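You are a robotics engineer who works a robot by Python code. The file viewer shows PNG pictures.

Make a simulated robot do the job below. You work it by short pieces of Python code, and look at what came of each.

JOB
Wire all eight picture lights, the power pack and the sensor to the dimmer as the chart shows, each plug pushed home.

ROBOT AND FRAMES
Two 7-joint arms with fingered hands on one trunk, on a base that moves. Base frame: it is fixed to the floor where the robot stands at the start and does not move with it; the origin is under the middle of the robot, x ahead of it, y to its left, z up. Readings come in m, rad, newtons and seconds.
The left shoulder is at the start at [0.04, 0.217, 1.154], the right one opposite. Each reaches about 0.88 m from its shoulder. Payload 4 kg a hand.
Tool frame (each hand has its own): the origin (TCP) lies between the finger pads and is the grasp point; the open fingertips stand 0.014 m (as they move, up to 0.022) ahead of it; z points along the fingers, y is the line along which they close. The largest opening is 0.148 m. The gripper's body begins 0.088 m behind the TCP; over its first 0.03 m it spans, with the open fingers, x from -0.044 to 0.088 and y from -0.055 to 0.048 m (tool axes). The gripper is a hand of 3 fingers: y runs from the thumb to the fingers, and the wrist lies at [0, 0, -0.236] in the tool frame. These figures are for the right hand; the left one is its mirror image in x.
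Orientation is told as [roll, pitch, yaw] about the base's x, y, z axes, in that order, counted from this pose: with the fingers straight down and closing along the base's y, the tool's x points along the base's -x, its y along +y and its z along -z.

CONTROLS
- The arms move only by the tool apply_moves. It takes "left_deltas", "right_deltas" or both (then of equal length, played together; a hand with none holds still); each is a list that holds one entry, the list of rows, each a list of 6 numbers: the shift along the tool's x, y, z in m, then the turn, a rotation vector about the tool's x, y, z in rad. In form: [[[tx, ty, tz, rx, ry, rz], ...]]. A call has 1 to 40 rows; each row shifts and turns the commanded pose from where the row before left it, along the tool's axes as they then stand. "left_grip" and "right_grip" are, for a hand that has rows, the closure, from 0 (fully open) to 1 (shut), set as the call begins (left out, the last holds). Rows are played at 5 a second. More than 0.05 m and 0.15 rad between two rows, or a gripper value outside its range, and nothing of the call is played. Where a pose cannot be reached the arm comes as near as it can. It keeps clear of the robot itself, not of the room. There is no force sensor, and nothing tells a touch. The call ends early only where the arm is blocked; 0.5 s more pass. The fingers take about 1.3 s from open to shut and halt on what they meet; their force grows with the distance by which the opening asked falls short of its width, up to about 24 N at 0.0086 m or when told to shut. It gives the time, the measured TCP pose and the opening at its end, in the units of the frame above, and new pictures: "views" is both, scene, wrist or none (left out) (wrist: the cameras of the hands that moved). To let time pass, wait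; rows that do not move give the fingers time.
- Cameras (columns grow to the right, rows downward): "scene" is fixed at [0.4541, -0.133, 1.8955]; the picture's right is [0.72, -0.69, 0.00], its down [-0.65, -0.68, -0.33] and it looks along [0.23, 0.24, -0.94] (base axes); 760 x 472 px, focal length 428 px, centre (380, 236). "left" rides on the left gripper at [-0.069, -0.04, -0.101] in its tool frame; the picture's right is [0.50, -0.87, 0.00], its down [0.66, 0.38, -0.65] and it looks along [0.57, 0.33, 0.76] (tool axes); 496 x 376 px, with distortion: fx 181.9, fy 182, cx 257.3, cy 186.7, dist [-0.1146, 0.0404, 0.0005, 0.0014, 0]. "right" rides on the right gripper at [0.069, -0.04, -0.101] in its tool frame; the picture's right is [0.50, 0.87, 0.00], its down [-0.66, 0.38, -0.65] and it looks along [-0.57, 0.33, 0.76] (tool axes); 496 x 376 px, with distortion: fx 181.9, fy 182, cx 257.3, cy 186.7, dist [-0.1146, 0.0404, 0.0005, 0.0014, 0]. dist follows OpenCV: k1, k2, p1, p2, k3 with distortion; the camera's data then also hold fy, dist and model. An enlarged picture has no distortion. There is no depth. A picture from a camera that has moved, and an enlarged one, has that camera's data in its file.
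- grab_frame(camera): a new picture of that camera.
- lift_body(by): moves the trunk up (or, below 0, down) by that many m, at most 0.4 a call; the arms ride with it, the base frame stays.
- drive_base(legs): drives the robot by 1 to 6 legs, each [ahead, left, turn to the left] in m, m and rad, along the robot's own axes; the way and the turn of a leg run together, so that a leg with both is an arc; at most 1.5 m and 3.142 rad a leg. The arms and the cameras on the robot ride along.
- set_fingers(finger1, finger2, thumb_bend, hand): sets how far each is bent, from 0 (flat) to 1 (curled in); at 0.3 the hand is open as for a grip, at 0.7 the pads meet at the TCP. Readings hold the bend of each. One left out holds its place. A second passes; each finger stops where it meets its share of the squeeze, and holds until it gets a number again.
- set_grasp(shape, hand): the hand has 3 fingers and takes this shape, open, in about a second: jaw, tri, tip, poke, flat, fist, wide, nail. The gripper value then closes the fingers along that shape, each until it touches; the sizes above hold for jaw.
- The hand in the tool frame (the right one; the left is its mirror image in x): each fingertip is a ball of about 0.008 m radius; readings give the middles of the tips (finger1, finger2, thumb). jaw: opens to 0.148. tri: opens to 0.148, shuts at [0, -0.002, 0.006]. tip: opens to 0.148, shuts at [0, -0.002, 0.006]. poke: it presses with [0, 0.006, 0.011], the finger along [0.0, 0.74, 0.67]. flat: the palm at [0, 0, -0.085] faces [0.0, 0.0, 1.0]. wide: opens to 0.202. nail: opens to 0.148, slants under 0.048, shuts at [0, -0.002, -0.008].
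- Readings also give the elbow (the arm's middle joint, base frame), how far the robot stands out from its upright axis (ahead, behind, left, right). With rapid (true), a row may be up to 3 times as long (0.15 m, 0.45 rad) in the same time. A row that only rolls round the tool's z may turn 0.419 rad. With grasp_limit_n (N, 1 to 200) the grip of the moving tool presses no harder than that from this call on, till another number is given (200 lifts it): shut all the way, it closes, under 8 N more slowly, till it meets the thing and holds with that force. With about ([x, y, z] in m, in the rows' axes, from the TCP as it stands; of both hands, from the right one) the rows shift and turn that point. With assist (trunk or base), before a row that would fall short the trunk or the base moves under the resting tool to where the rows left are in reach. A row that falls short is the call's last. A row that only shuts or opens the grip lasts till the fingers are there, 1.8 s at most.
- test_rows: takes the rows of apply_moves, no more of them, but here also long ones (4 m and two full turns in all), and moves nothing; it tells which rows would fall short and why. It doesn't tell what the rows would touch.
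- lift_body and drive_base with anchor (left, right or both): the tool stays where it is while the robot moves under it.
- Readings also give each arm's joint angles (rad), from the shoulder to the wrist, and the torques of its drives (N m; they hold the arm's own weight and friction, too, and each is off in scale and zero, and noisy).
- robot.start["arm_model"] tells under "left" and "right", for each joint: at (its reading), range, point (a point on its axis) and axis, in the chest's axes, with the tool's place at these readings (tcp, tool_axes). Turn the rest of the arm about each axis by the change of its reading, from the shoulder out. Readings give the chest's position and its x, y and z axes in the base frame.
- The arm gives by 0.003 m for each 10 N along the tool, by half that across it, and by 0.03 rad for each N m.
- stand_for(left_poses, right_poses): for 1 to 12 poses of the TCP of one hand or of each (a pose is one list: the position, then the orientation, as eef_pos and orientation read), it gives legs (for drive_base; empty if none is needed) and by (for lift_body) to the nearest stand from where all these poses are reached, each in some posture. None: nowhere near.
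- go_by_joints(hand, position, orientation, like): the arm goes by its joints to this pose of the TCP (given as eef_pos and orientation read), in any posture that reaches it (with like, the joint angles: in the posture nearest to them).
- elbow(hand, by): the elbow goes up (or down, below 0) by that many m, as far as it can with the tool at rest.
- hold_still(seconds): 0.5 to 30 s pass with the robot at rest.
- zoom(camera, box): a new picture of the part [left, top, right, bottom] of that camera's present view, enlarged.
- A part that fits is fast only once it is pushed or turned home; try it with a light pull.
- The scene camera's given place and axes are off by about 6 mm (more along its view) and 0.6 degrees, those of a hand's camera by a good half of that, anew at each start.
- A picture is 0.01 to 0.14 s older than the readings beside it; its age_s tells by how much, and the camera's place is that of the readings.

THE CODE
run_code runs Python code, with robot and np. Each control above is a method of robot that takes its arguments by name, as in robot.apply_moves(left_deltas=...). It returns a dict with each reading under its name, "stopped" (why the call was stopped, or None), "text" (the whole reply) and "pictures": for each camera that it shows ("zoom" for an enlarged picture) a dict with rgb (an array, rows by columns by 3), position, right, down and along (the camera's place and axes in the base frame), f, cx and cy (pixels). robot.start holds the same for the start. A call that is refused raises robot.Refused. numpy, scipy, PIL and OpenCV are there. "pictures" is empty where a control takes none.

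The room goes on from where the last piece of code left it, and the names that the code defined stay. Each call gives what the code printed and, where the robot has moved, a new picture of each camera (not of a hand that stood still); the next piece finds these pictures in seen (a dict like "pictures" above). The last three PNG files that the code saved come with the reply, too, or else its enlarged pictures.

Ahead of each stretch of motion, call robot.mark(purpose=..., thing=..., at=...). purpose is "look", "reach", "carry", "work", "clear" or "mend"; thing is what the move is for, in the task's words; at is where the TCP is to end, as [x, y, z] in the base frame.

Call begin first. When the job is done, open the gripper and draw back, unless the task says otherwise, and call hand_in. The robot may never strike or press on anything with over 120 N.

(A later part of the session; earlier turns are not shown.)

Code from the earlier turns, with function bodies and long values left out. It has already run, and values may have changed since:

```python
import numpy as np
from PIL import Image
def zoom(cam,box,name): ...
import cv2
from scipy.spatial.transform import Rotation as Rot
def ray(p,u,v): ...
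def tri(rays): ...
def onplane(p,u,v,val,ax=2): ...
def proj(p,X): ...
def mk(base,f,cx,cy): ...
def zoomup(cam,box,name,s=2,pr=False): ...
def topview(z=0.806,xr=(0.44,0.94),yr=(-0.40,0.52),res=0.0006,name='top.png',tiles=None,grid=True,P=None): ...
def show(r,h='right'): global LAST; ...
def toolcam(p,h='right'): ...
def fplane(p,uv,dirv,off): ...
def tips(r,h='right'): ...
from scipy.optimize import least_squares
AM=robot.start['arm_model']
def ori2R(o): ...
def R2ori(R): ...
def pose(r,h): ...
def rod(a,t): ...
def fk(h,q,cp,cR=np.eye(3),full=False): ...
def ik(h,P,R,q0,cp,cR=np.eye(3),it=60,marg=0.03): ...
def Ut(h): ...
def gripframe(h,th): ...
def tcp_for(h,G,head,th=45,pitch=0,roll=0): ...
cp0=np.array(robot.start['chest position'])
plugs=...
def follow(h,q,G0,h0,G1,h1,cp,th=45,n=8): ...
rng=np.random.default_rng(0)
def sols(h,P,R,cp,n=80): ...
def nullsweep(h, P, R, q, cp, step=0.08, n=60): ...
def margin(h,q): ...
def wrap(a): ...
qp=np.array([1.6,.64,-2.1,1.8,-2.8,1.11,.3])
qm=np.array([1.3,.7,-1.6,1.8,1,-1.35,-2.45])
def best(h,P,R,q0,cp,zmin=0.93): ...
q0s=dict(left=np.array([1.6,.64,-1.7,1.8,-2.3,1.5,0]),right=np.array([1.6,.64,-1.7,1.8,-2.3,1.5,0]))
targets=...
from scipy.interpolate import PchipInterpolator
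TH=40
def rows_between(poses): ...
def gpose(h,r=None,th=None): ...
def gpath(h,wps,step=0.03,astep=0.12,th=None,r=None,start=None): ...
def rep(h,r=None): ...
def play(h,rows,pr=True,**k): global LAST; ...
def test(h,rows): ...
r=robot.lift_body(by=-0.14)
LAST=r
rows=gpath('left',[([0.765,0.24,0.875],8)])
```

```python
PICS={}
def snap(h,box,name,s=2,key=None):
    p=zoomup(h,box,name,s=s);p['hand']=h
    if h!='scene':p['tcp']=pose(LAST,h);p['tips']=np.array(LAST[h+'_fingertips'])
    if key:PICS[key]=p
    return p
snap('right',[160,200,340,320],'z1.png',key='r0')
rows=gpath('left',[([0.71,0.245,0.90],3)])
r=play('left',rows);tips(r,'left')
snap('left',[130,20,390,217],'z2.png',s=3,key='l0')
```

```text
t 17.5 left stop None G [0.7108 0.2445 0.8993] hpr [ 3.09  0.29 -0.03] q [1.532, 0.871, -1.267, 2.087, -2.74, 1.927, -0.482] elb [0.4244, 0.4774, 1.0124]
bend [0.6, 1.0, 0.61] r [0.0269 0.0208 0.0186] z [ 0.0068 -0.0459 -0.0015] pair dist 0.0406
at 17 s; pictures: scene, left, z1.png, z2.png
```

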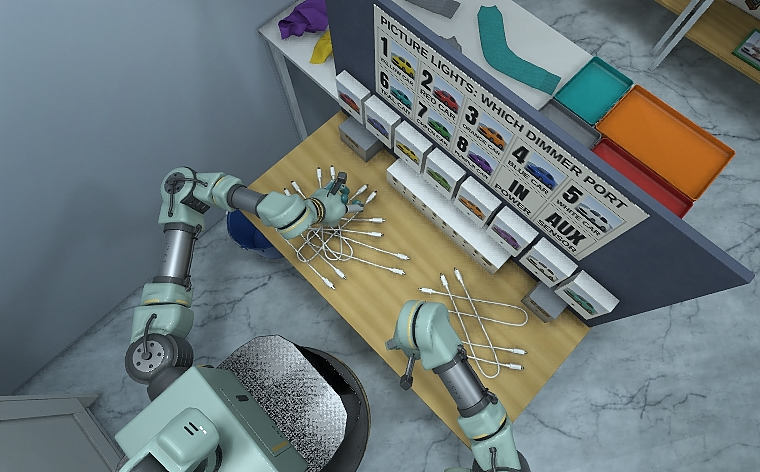

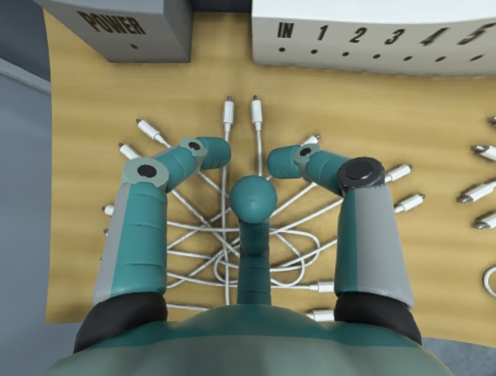

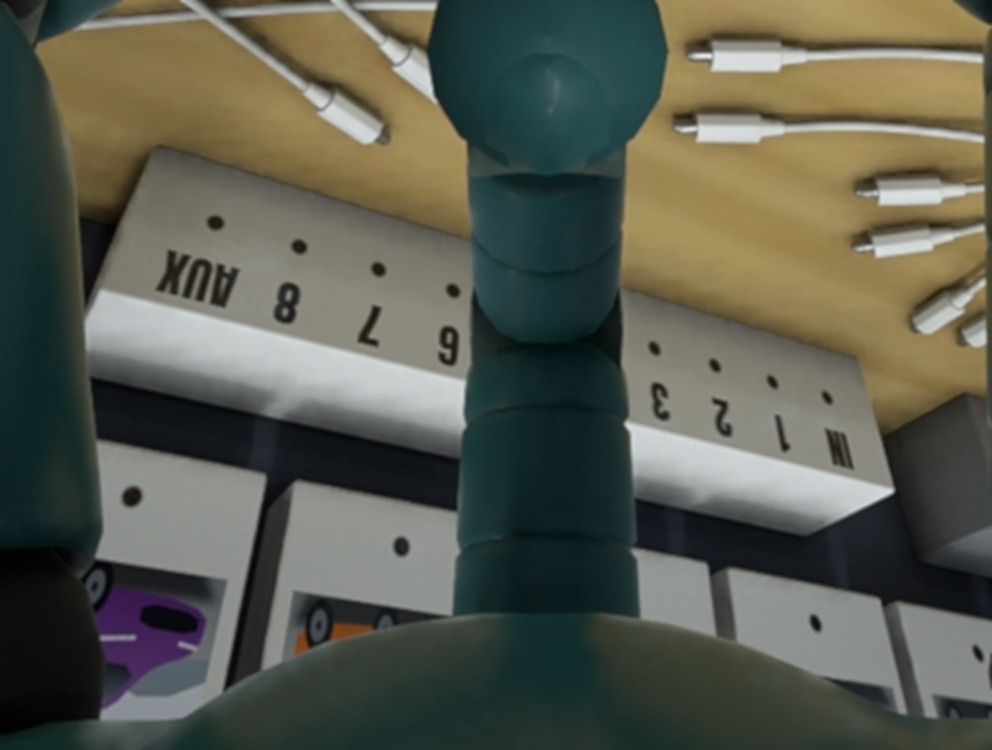

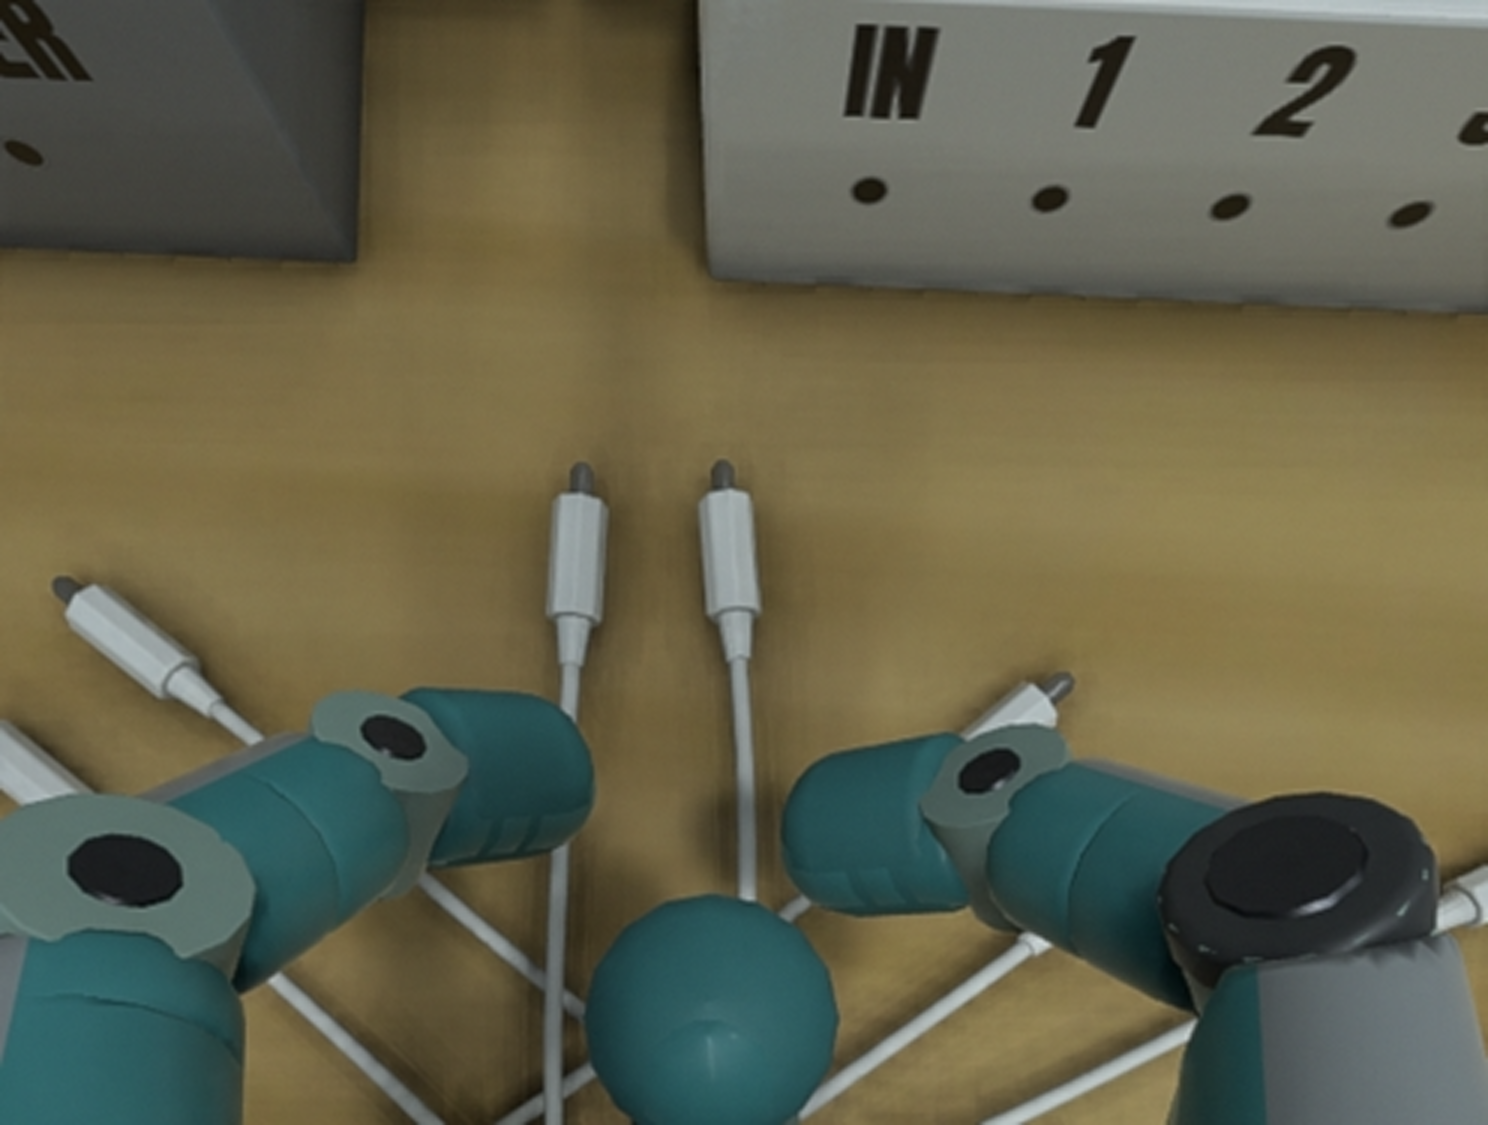

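```python
snap('left',[250,0,496,150],'z3.png',s=3,key='l0b')
snap('left',[60,0,300,150],None,s=3,key='l0c')
rows=gpath('left',[([0.765,0.238,0.865],6)],step=0.012)
r=play('left',rows,left_grip=0.875);tips(r,'left')
r=robot.set_fingers(finger1=0.6,finger2=1.0,hand='left');LAST=r;tips(r,'left')
r=robot.hold_still(seconds=0.5);LAST=r;tips(r,'left');rep('left')
snap('left',[130,20,390,217],'z2.png',s=3,key='l1')
```

```text
t 19.2 left stop None G [0.7654 0.2376 0.8644] hpr [ 5.97  0.07 -0.04] q [1.534, 0.782, -1.408, 1.888, -2.744, 1.742, -0.38] elb [0.4511, 0.4503, 1.0101]
bend [0.65, 0.65, 0.57] r [0.0173 0.0172 0.0322] z [0.0046 0.0054 0.0064] pair dist 0.0436
bend [0.6, 0.92, 0.67] r [0.026  0.022  0.0086] z [ 0.0063 -0.0298 -0.001 ] pair dist 0.032
bend [0.6, 0.97, 0.67] r [0.026  0.0218 0.0086] z [ 0.0063 -0.0396 -0.001 ] pair dist 0.032
t 21.3 left stop None G [0.7654 0.2378 0.8645] hpr [ 5.91 -0.08 -0.04] q [1.534, 0.782, -1.408, 1.888, -2.744, 1.74, -0.38] elb [0.4511, 0.4503, 1.0101]
at 21 s; pictures: scene, left, z3.png, z2.png
```

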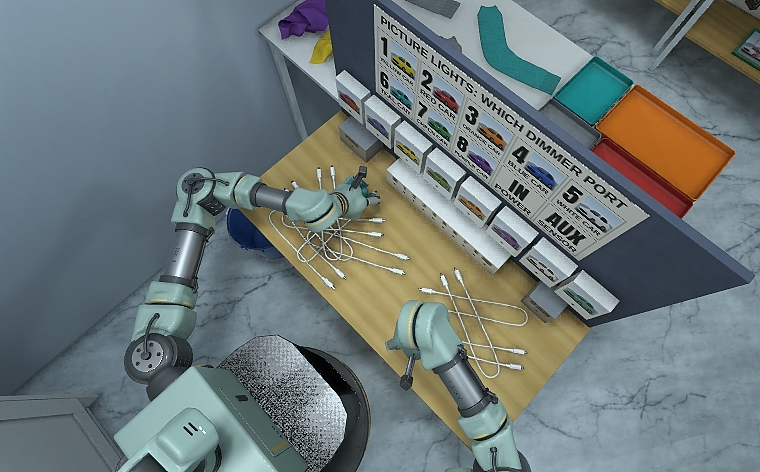

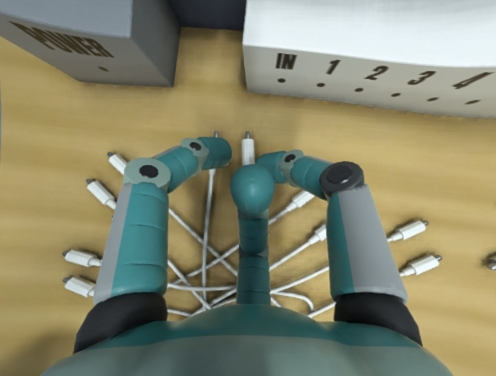

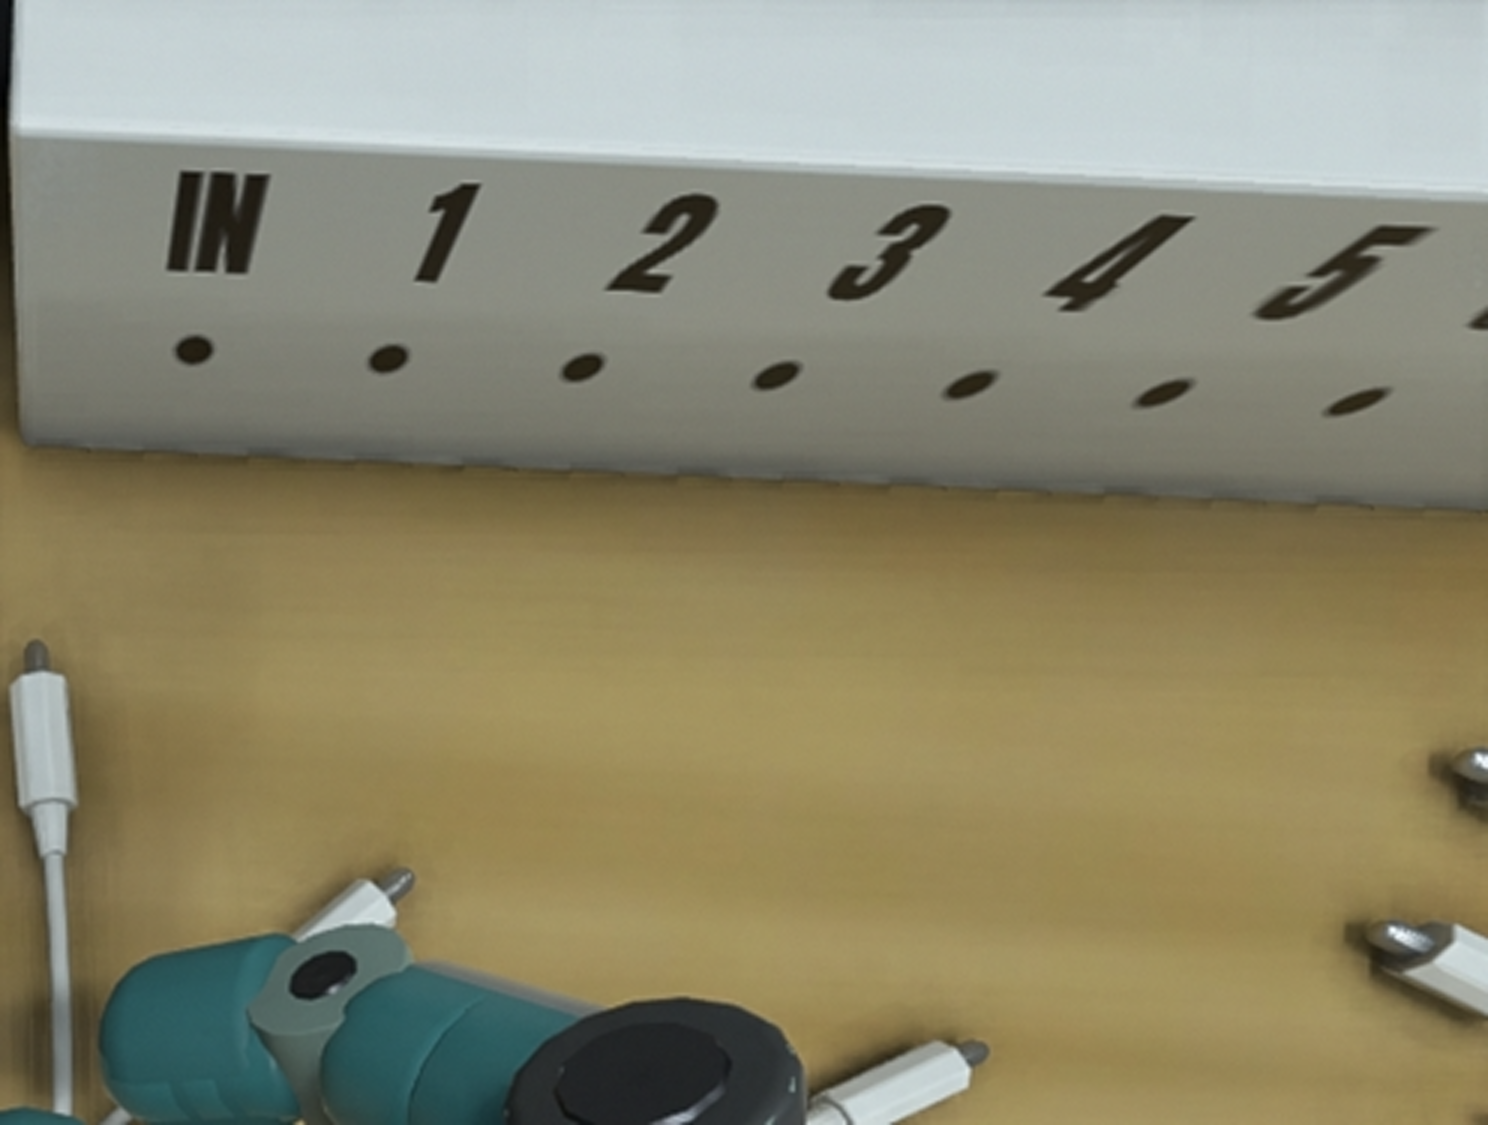

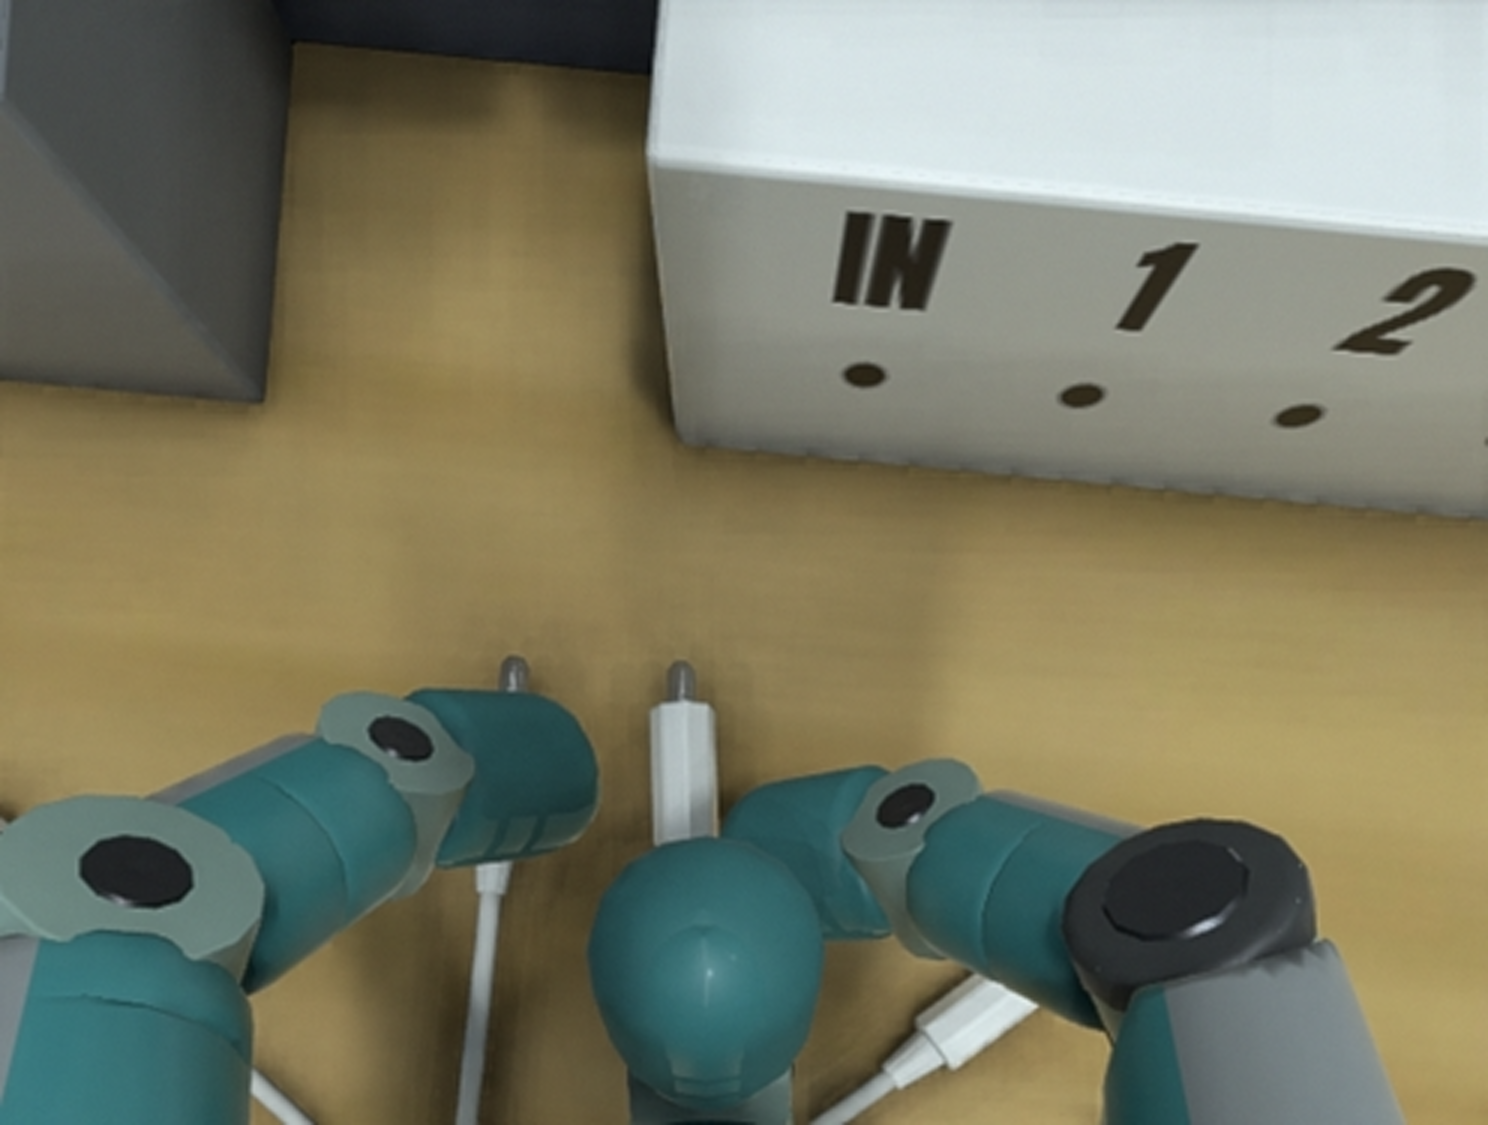

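```python
snap('left',[250,20,496,170],None,s=3,key='l1b')
snap('left',[40,0,280,150],None,s=3,key='l1c')
def blob(p,uv,rad,dbg=False):
    g=cv2.GaussianBlur(p['rgb'].astype(np.float32).mean(2),(0,0),1.0)
    u,v=int(round(uv[0])),int(round(uv[1]));H,W=g.shape
    if u<3 or v<3 or u>W-3 or v>H-3:return None
    x0,y0=max(u-rad,0),max(v-rad,0);w=g[y0:v+rad,x0:u+rad]
    bg=np.median(w);mn=w.min();m=(w<(bg+mn)/2).astype(np.uint8)
    n,lab,st,cen=cv2.connectedComponentsWithStats(m)
    if n<2:return None
    i=1+int(np.argmin(np.linalg.norm(cen[1:]+[x0,y0]-np.array(uv),axis=1)))
    ys,xs=np.nonzero(lab==i)
    if xs.min()==0 or ys.min()==0 or xs.max()==w.shape[1]-1 or ys.max()==w.shape[0]-1:return None
    return np.array([xs.mean()+x0+.5,ys.mean()+y0+.5]),st[i,4]
names=['IN','1','2','3','4','5','6','7','8','AUX']
OBS=[]
def add(key,name,uv,rad=40,raw=False):
    if raw: OBS.append((key,name,np.array(uv,float)));return
    b=blob(PICS[key],uv,rad)
    if b is None:print('none',key,name);return
    OBS.append((key,name,b[0]));print(key,name,b[0].round(1),b[1],end='; ')
for n,uv in zip(names,[(869,190),(1049,198),(1229,207),(1410,214)]):add('l0',n,uv)
add('l0','POWER',(24,153),23)
for n,uv in zip(names,[(194,350),(388,359),(582,367),(776,376),(970,384),(1164,393),(1357,402)]):add('l0b',n,uv,45)
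for n,uv in zip(names,[(864,375),(1082,395),(1299,415)]):add('l1',n,uv)
for n,uv in [('AUX',(215,222)),('8',(299,246)),('7',(378,269)),('6',(453,290)),('3',(654,348)),('2',(714,365)),('1',(772,382)),('IN',(826,398)),('purple',(132,496)),('orange',(401,546)),('yellow',(815,623)),('blue',(978,652))]:add('r0',n,uv,14)
for k in('l1b','l1c','l0c'):Image.fromarray(PICS[k]['rgb'][::2,::2]).save(k+'.png')
```

```text
l0 IN [869.6 190.9] 688; l0 1 [1050.1  199.2] 688; l0 2 [1230.4  207.3] 701; l0 3 [1410.7  214.9] 717; l0 POWER [ 23.9 153. ] 567; l0b IN [194.2 350.3] 801; l0b 1 [388.6 359.2] 806; l0b 2 [582.7 367.9] 799; l0b 3 [776.7 376.1] 816; l0b 4 [970.4 385.3] 821; l0b 5 [1163.6  393.7] 812; l0b 6 [1356.8  402.4] 809; l1 IN [864.6 375.4] 765; l1 1 [1082.   396.1] 776; l1 2 [1299.   416.3] 770; r0 AUX [215.5 222.8] 165; r0 8 [299.4 246.9] 156; r0 7 [378.6 269.5] 137; r0 6 [453.3 290.8] 125; r0 3 [654.4 348.5] 98; r0 2 [715.  365.7] 87; r0 1 [772.5 382.1] 78; r0 IN [827.3 397.8] 72; r0 purple [132.1 497. ] 252; r0 orange [401.5 546.8] 214; r0 yellow [815.7 623.3] 119; r0 blue [978.2 653.5] 94;
at 21 s; pictures: l1b.png, l1c.png, l0c.png
```

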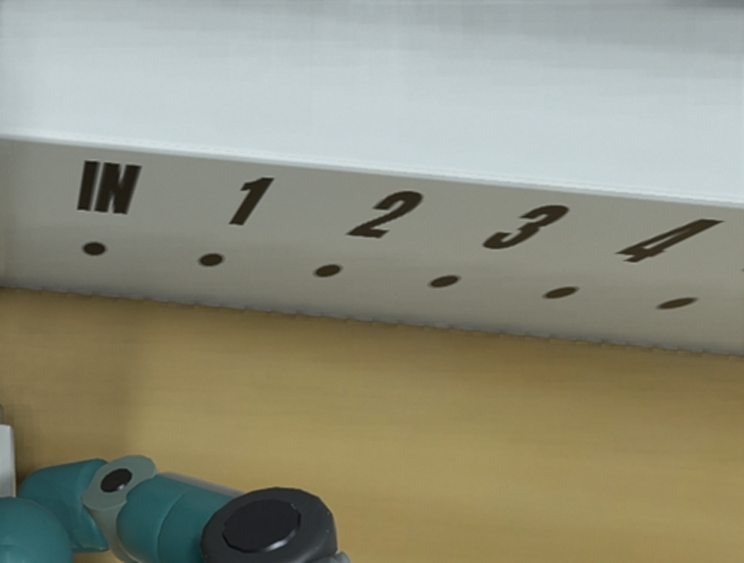

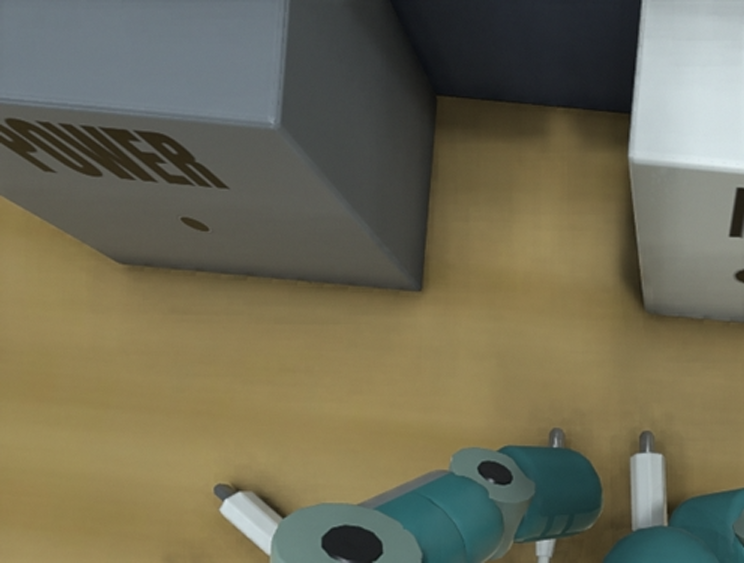

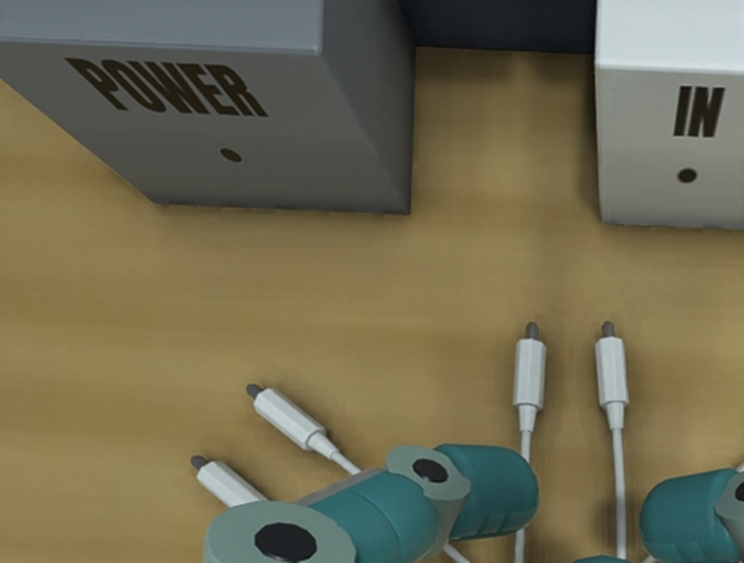

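```python
for n,uv in zip(names,[(188,497),(422,520),(655,541),(888,563),(1121,585),(1354,607)]):add('l1b',n,uv,50)
add('l1c','POWER',(390,448),45);add('l0c','POWER',(462,310),40);add('l0c','IN',(1374,351),35)
approx={n:np.array([0.840+0.0007*i,0.217-0.0358*i,0.829]) for i,n in enumerate(names)}
lights=['red','blue','yellow','green','orange','purple','white','teal']
approx.update({n:np.array([0.872+0.002*i,0.423-0.1045*i,0.924]) for i,n in enumerate(lights)})
approx['POWER']=np.array([.837,.38,.83]);approx['SENSOR']=np.array([.852,-.275,.83])
print()
for i,b in enumerate([[325,85,451,163],[380,165,506,243],[440,205,566,283],[500,255,626,333]]):
    p=snap('scene',b,'s%d.png'%i,s=1,key='s%d'%i)
    im=p['rgb'].copy()
    for n,X in approx.items():
        uv=proj(p,X)[0]
        if 15<uv[0]<745 and 15<uv[1]<457:
            bl=blob(p,uv,22)
            if bl is not None and 40<bl[1]<260:
                OBS.append(('s%d'%i,n,bl[0]));cv2.circle(im,tuple(int(x) for x in bl[0]),14,(255,0,0),1);print(i,n,bl[0].round(1),bl[1],end='; ')
    PICS['s%d'%i]['dbg']=im
Image.fromarray(np.vstack([np.hstack([PICS['s0']['dbg'],PICS['s1']['dbg']]),np.hstack([PICS['s2']['dbg'],PICS['s3']['dbg']])])).save('z1.png')
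import os
for i in range(4):os.remove('s%d.png'%i)
```

```text
l1b IN [188.3 497.3] 898; l1b 1 [421.9 519.5] 900; l1b 2 [655.4 541.2] 899; l1b 3 [888.3 562.7] 886; l1b 4 [1121.   585.1] 909; l1b 5 [1353.1  606.5] 927; l1c POWER [389.5 448.2] 754; l0c POWER [461.4 310.1] 662; l0c IN [1374.2  351.2] 799; 
0 red [152.1 158. ] 59; 0 blue [318.5 302.5] 77; 0 yellow [492.4 453.3] 74; 1 IN [ 88.2 114.5] 48; 1 1 [145.  165.4] 51; 1 2 [202.6 216.7] 55; 1 3 [261.2 268.9] 48; 1 4 [320.4 322.1] 54; 1 5 [380.5 375.6] 60; 1 6 [441.7 430.4] 56; 1 green [342.8 129.4] 84; 1 orange [533.5 294.6] 94; 2 6 [ 79.9 189.3] 56; 2 7 [141.7 244.9] 56; 2 8 [205.  301.1] 59; 2 AUX [269.  358.5] 64; 2 orange [171.6  53.6] 92; 2 purple [371.3 226.8] 101; 2 white [581.3 409. ] 95; 3 white [219.3 107.8] 98; 3 SENSOR [218.9 336. ] 57;
at 21 s; pictures: z1.png
```

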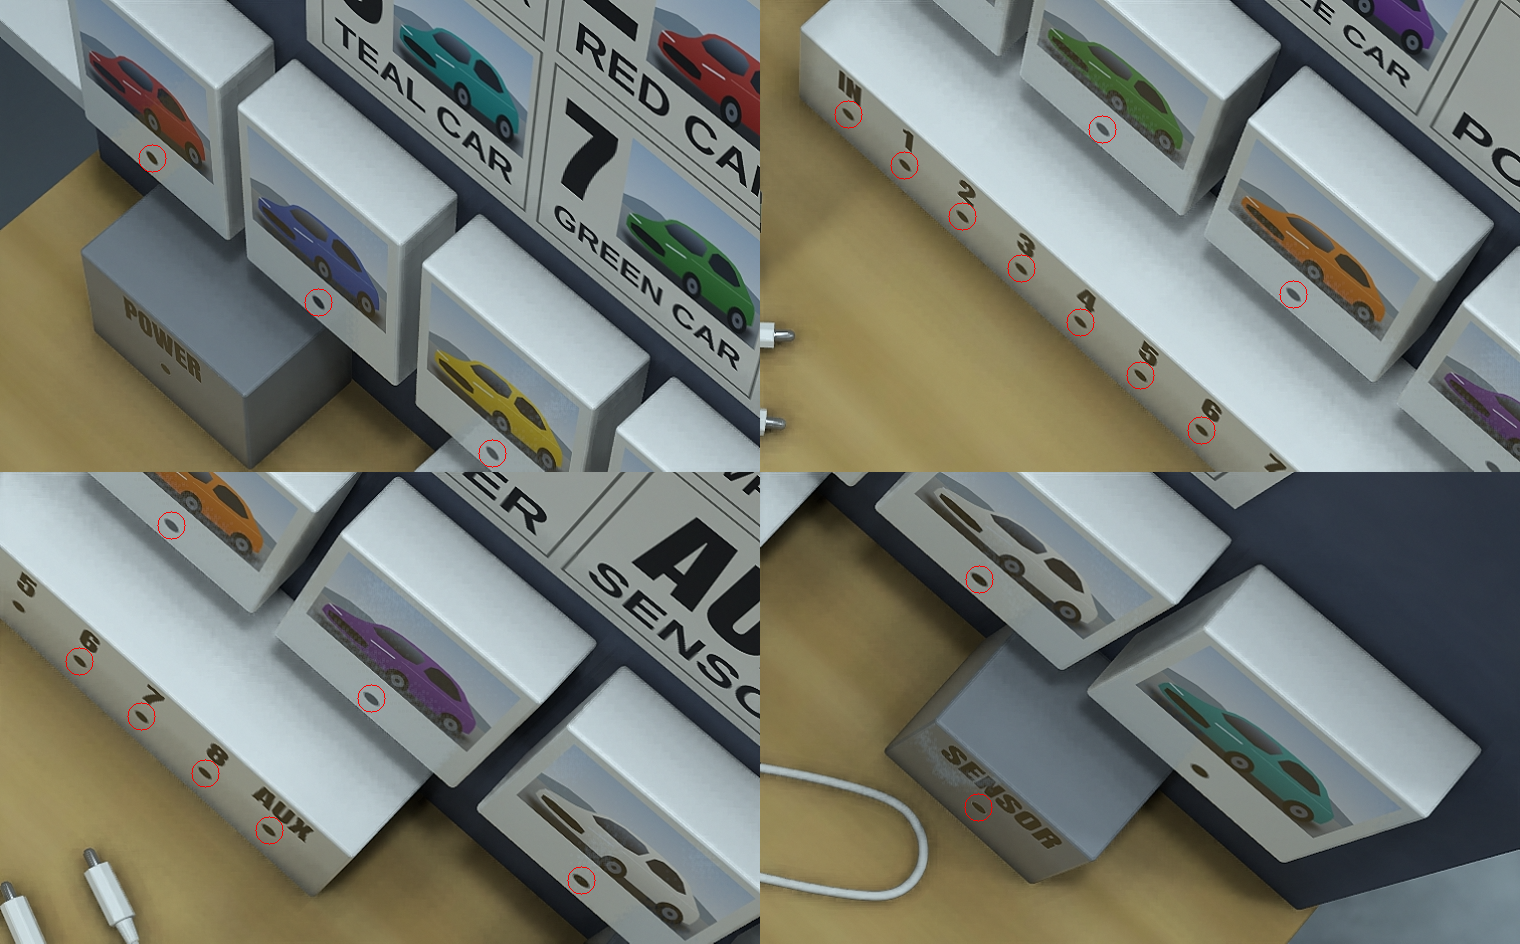

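```python
add('s3','teal',(440,299),22);add('s0','POWER',(165,369),14)
add('l0','pcorner',(356,262),raw=True);add('l1','pcorner',(265,403),raw=True);add('s0','pcorner',(250,469),raw=True)
add('l0','C2pin',(722.5,471),raw=True);add('l1','C2pin',(681,674),raw=True);add('l0','C1pin',(582,473),raw=True);add('l1','C1pin',(514.5,669),raw=True)
add('l1','wcorner',(293,42),raw=True);add('l0c','wcorner',(832,92),raw=True)
CAL={h:np.zeros(6) for h in('left','right','scene')}
def corr(p,c=None,n=None):
    c=CAL[p['hand']] if c is None else c
    Rc=np.stack([p['right'],p['down'],p['along']],1);u,_,vt=np.linalg.svd(Rc);Rc=u@vt
    pos=np.array(p['position'])+Rc@c[:3];Rn=Rc@Rot.from_rotvec(c[3:]).as_matrix()
    if n is not None:
        Q=Rot.from_rotvec(n[3:]).as_matrix();t=p['tcp'][0];pos=t+Q@(pos-t)+n[:3];Rn=Q@Rn
    d=dict(p);d.update(position=pos,right=Rn[:,0],down=Rn[:,1],along=Rn[:,2]);return d
WP0=dict(x=.840,y=.217,z=.829,yaw=0.02,pitch=.036,ypow=.16,ysen=-.49,lx=.035,ly=.207,lp=.1045,lz=.095,h=.028,pc=.11,pdx=0,pdz=0,sdx=0,sdz=0,wx=.07,C2x=.8,C2y=.24,C1x=.8,C1y=.275)
def world(w):
    c,s=np.cos(w['yaw']),np.sin(w['yaw']);Rw=np.array([[c,-s,0],[s,c,0],[0,0,1]]);o=np.array([w['x'],w['y'],w['z']]);f=lambda *a:o+Rw@np.array(a)
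    W={n:f(0,-w['pitch']*i,0) for i,n in enumerate(names)}
    W.update({n:f(w['lx'],w['ly']-w['lp']*i,w['lz']) for i,n in enumerate(lights)})
    W['POWER']=f(w['pdx'],w['ypow'],w['pdz']);W['SENSOR']=f(w['sdx'],w['ysen'],w['sdz']);W['pcorner']=f(w['pdx'],w['pc'],-w['h']);W['wcorner']=f(w['wx'],w['pc'],-w['h'])
    for k in('C1','C2'):W[k+'pin']=np.array([w[k+'x'],w[k+'y'],w['z']-w['h']+0.006])
    return W
EXTRA=[]
def solve(pr=True):
    global WP,WORLD,NOISE
    keys=list(WP0);pk=lambda k:(PICS[k]['hand'],)+tuple(np.round(PICS[k]['position'],5))
    poses=sorted({pk(k) for k,_,_ in OBS if PICS[k]['hand']!='scene'});hs=['left','right','scene']
    bykey={}
    for k,n,uv in OBS:bykey.setdefault(k,[]).append((n,uv))
    def un(x):
        return dict(zip(keys,x[:len(keys)])),{h:x[len(keys)+6*i:len(keys)+6*i+6] for i,h in enumerate(hs)},{q:x[len(keys)+18+6*i:len(keys)+24+6*i] for i,q in enumerate(poses)}
    def res(x,det=False):
        w,C,N=un(x);W=world(w);o=[];D={}
        for k,L in bykey.items():
            p=PICS[k];h=p['hand'];pc=corr(p,C[h],N.get(pk(k)))
            e=(proj(pc,np.array([W[n] for n,_ in L]))-np.array([uv for _,uv in L]))/p['f']
            sg=np.array([(0.0003 if h=='scene' else 0.0008)*(3 if ('corner' in n or 'pin' in n) else 1) for n,_ in L])
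            o.append((e/sg[:,None]).ravel());D[k]=np.abs(e*p['f']).max()
        for h in hs:o.append(C[h]/(np.r_[[.002]*3,[.004]*3] if h!='scene' else np.r_[.004,.004,.008,[.007]*3]))
        for q in poses:o.append(N[q]/np.r_[[.0003]*3,[.0012]*3])
        o.append(np.array([w[k]/0.0005 for k in('pdx','pdz','sdx','sdz')]))
        for f in EXTRA:o.append(np.atleast_1d(f(w,C)))
        return D if det else np.concatenate(o)
    x0=np.r_[[WP0[k] for k in keys],np.concatenate([CAL[h] for h in hs]),np.zeros(6*len(poses))]
    s=least_squares(res,x0,x_scale=0.001,loss='soft_l1',f_scale=2);w,C,N=un(s.x)
    sd=np.sqrt(np.diag(np.linalg.inv(s.jac.T@s.jac+1e-3*np.eye(len(x0)))))
    WP=w;WORLD=world(w);CAL.update(C);NOISE=N;WP0.update(w)
    if pr:
        print('cost',round(s.cost,1),'n',len(s.fun));print({k:(round(w[k],4),round(sd[i]*1000,1)) for i,k in enumerate(keys)})
        for i,h in enumerate(hs):print(h,C[h],(sd[len(keys)+6*i:len(keys)+6*i+6]*1000).round(1))
        print({k:round(v,1) for k,v in res(s.x,True).items()})
solve()
```

```text
s3 teal [439.7 299.1] 102; s0 POWER [165.6 369.2] 42; cost 7.6 n 176
{'x': (np.float64(0.8466), np.float64(1.9)), 'y': (np.float64(0.2247), np.float64(1.6)), 'z': (np.float64(0.8314), np.float64(1.8)), 'yaw': (np.float64(0.0134), np.float64(2.7)), 'pitch': (np.float64(0.0361), np.float64(0.2)), 'ypow': (np.float64(0.1686), np.float64(0.8)), 'ysen': (np.float64(-0.4936), np.float64(2.1)), 'lx': (np.float64(0.0357), np.float64(0.4)), 'ly': (np.float64(0.206), np.float64(1.0)), 'lp': (np.float64(0.1053), np.float64(0.4)), 'lz': (np.float64(0.0925), np.float64(0.5)), 'h': (np.float64(0.0271), np.float64(0.7)), 'pc': (np.float64(0.113), np.float64(0.6)), 'pdx': (np.float64(0.0001), np.float64(0.3)), 'pdz': (np.float64(-0.0), np.float64(0.4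)), 'sdx': (np.float64(0.0), np.float64(0.3)), 'sdz': (np.float64(0.0), np.float64(0.5)), 'wx': (np.float64(0.0695), np.float64(0.8)), 'C2x': (np.float64(0.8001), np.float64(1.9)), 'C2y': (np.float64(0.2515), np.float64(1.7)), 'C1x': (np.float64(0.7978), np.float64(1.9)), 'C1y': (np.float64(0.2827), np.float64(1.7))}
left [ 0.0001  0.0015  0.0002  0.0014  0.0027 -0.0018] [1.6 1.7 1.6 3.4 1.3 2.7]
right [-0.0011  0.0006  0.0008 -0.0019 -0.0008  0.0012] [1.7 1.7 1.6 2.9 2.5 2.4]
scene [-0.0031 -0.0036 -0.0033  0.0032 -0.0018  0.0071] [3.  3.1 4.  2.7 2.5 2.7]
{'l0': np.float64(1.2), 'l0b': np.float64(0.3), 'l1': np.float64(1.7), 'r0': np.float64(0.2), 'l1b': np.float64(0.3), 'l1c': np.float64(0.2), 'l0c': np.float64(0.4), 's0': np.float64(2.1), 's1': np.float64(0.4), 's2': np.float64(0.3), 's3': np.float64(0.2)}
at 21 s; pictures: none, as the robot has not moved
```

```python
def totool(p):
    P,R=p['tcp'];d=dict(p);d['position']=R.T@(np.array(p['position'])-P)
    for k in('right','down','along'):d[k]=R.T@np.array(p[k])
    return d
ims=[]
for k in('l0','l1'):
    p=PICS[k];pt=totool(corr(p));print(totool(p)['position'],totool(p)['along'],totool(p)['right'],p['f'])
    im=p['rgb'].copy()
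    for t in p['tips']:
        uv=proj(pt,t)[0];d=np.linalg.norm(t-pt['position']);print(k,t,uv.round(1),d.round(4))
        cv2.circle(im,tuple(uv.astype(int)),3,(255,0,0),-1)
        for rr in(0.008,0.010):cv2.circle(im,tuple(uv.astype(int)),int(rr/d*p['f']),(255,255,0),1)
    ims.append(im[650:1125,300:1100])
Image.fromarray(np.vstack(ims)).save('z1.png')
p=dict(robot.start['pictures']['left']);p['hand']='left';p['tcp']=pose(robot.start,'left');pt=totool(corr(p))
im=cv2.resize(p['rgb'],None,fx=3,fy=3,interpolation=cv2.INTER_CUBIC)
for t in np.array(robot.start['left_fingertips']):
    d=rng.normal(size=(3000,3));d/=np.linalg.norm(d,axis=1)[:,None]
    for rr in(.008,.01):
        hull=cv2.convexHull((proj(pt,t+rr*d)*3).astype(np.int32));cv2.polylines(im,[hull],True,(255,255,0),1)
Image.fromarray(im[200:900]).save('z2.png')
```

```text
[-0.0678 -0.0383 -0.0993] [0.5666 0.3272 0.7563] [ 0.5003 -0.8659 -0.0002] 957.0
l0 [-0.0234  0.0132  0.0068] [553.2 782.3] 0.126
l0 [-0.0177 -0.011  -0.0459] [ 745.5 1040.7] 0.0777
l0 [ 0.0005 -0.0186 -0.0015] [866.5 851.1] 0.1208
[-0.0694 -0.0393 -0.0995] [0.5661 0.3286 0.756 ] [ 0.5013 -0.8653  0.0008] 957.0
l1 [-0.023   0.0122  0.0063] [563.4 795.2] 0.1265
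l1 [-0.019  -0.0106 -0.0396] [733.1 994.2] 0.0831
l1 [ 0.0002 -0.0086 -0.001 ] [793.4 890.2] 0.1243
at 21 s; pictures: z1.png, z2.png
```

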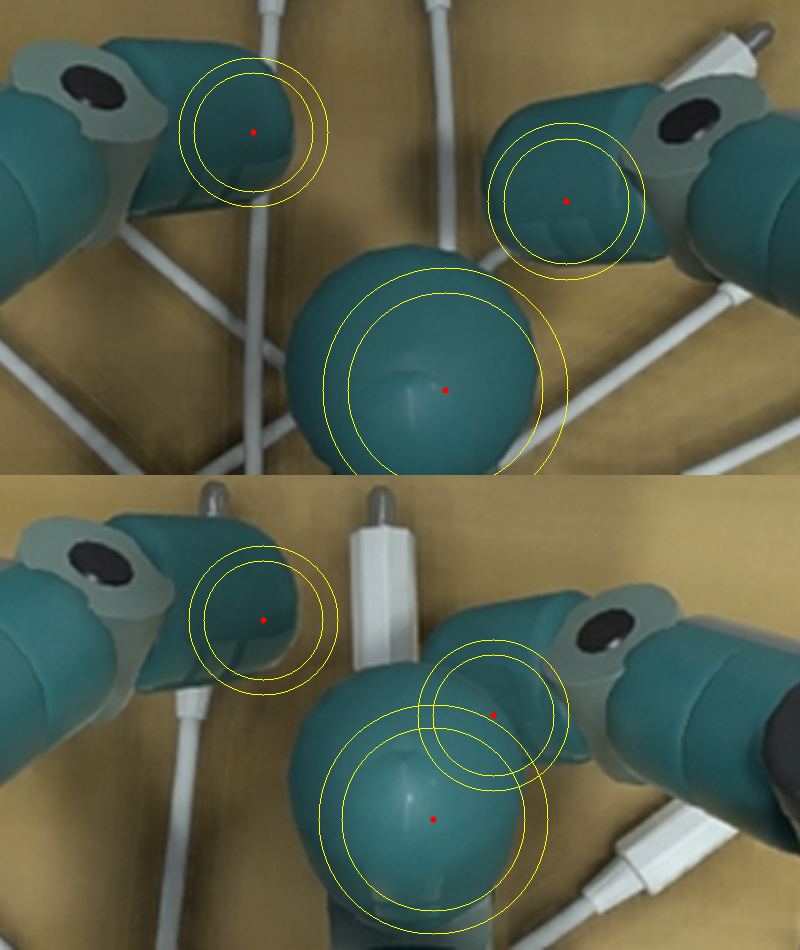

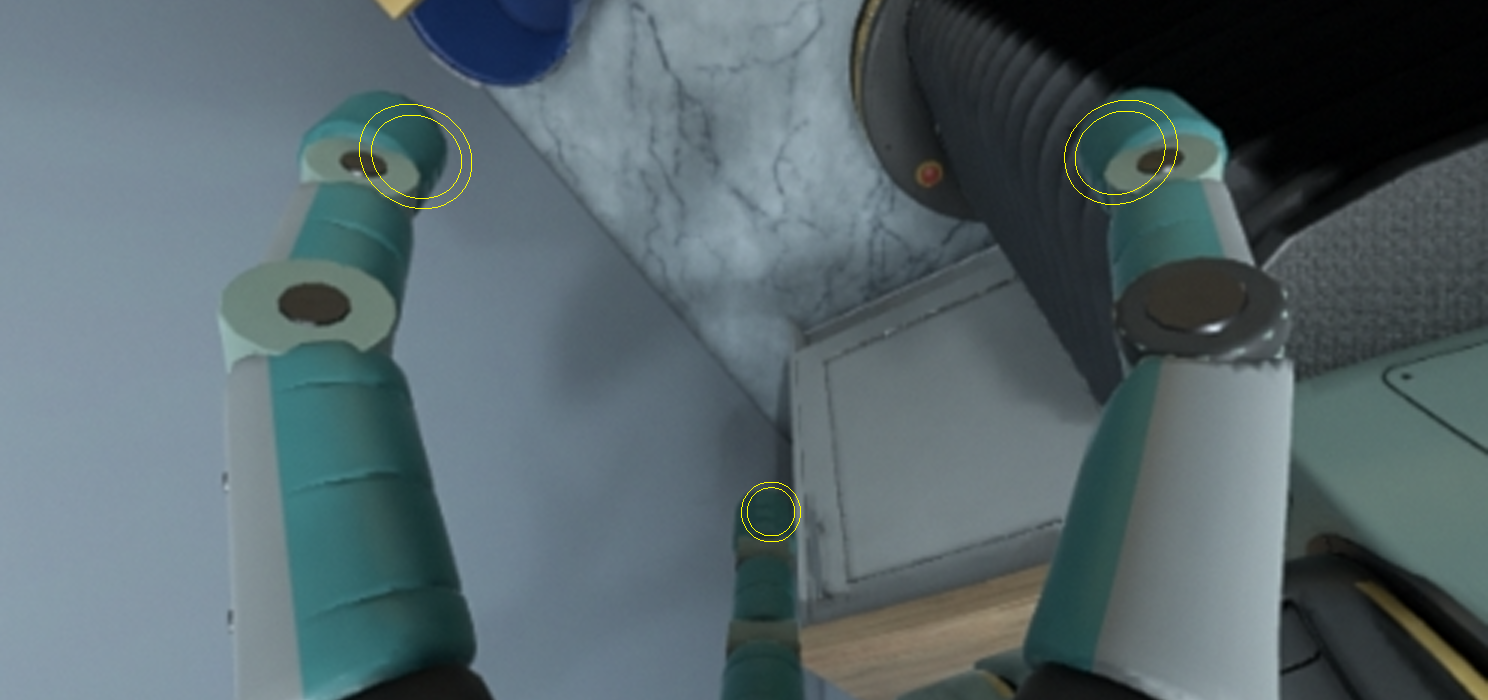

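```python
for h in('left','right'):
    p=dict(robot.start['pictures'][h]);p['tcp']=pose(robot.start,h);t=totool(p);print('start',h,t['position'],t['along'],t['right'])
t=totool(PICS['r0']);print('r0',t['position'],t['along'],t['right'])
GF={}
def setgrip(h,t1,t3):
    t1=np.array(t1,float);t3=np.array(t3,float);L=(t1-t3) if h=='left' else (t3-t1);L/=np.linalg.norm(L)
    GF[h]=((t1+t3)/2,L)
def gripframe(h,th):
    g,L=GF[h];z=np.array([0,0,1.]);z=z-L*(z@L);z/=np.linalg.norm(z);u=np.cross(L,z)
    if u@Ut(h)<0:u=-u
    t=np.radians(th);f=u*np.cos(t)+z*np.sin(t);up=u*np.sin(t)-z*np.cos(t)
    return g,np.stack([f,np.cross(up,f),up],1)
rc=0.0155
setgrip('left',[-.866*rc,.5*rc,.0056],[0,-rc,-.0016]);setgrip('right',[.866*rc,.5*rc,.0056],[0,-rc,-.002])
g,A=gripframe('left',TH);print(g,A,'cam in grip frame',A.T@(np.array([-.069,-.04,-.101])-g),A.T@np.array([.566,.328,.756]))
def fing(h,**k):
    global LAST
    r=robot.set_fingers(hand=h,**k);LAST=r;tips(r,h);return r
fing('left',finger1=0.63,thumb_bend=0.585,finger2=1.0)
rep('left')
rows=gpath('left',[([0.774,0.246,0.842],7)],step=0.012,astep=0.08)
r=play('left',rows,views='wrist');tips(r,'left')
p=dict(r['pictures']['left']);p['tcp']=pose(r,'left');t=totool(p);print('simul',t['position'],t['along'],t['right'])
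p=snap('left',[150,40,370,207],'z2.png',s=3,key='l2');t=totool(p);print('zoom',t['position'],t['along'],t['right'])
```

```text
start left [-0.0684 -0.0397 -0.0986] [0.5665 0.3288 0.7556] [ 0.5011 -0.8654  0.001 ]
start right [ 0.0683 -0.0391 -0.1003] [-0.5637  0.3263  0.7588] [ 0.5002  0.8659 -0.0007]
r0 [ 0.0688 -0.0385 -0.0994] [-0.5656  0.3284  0.7565] [ 0.502   0.8649 -0.0001]
[-0.0067 -0.0039  0.002 ] [[-0.5802 -0.4829 -0.6559]
 [-0.5272  0.8365 -0.1495]
 [ 0.6208  0.259  -0.7399]] cam in grip frame [-0.0088 -0.0268  0.1225] [-0.0319  0.1969 -0.9796]
bend [0.63, 1.0, 0.6] r [0.0215 0.0207 0.0208] z [ 0.0063 -0.0462 -0.0014] pair dist 0.0372
t 22.3 left stop None G [0.7627 0.2375 0.8675] hpr [ -3.67  -1.05 -11.48] q [1.534, 0.782, -1.408, 1.888, -2.744, 1.74, -0.38] elb [0.4504, 0.4524, 1.0094]
t 23.7 left stop None G [0.7745 0.2473 0.8423] hpr [7.11 0.02 0.17] q [1.682, 0.62, -1.726, 1.772, -2.843, 1.887, -0.243] elb [0.4831, 0.4025, 1.0455]
bend [0.63, 1.0, 0.6] r [0.0215 0.0207 0.0222] z [ 0.0063 -0.0462 -0.0006] pair dist 0.0388
simul [-0.0672 -0.0394 -0.1007] [0.5651 0.3271 0.7573] [ 0.4999 -0.8661  0.0009]
zoom [-0.0672 -0.0394 -0.1007] [0.5651 0.3271 0.7573] [ 0.4999 -0.8661  0.0009]
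at 24 s; pictures: scene, left, z2.png
```

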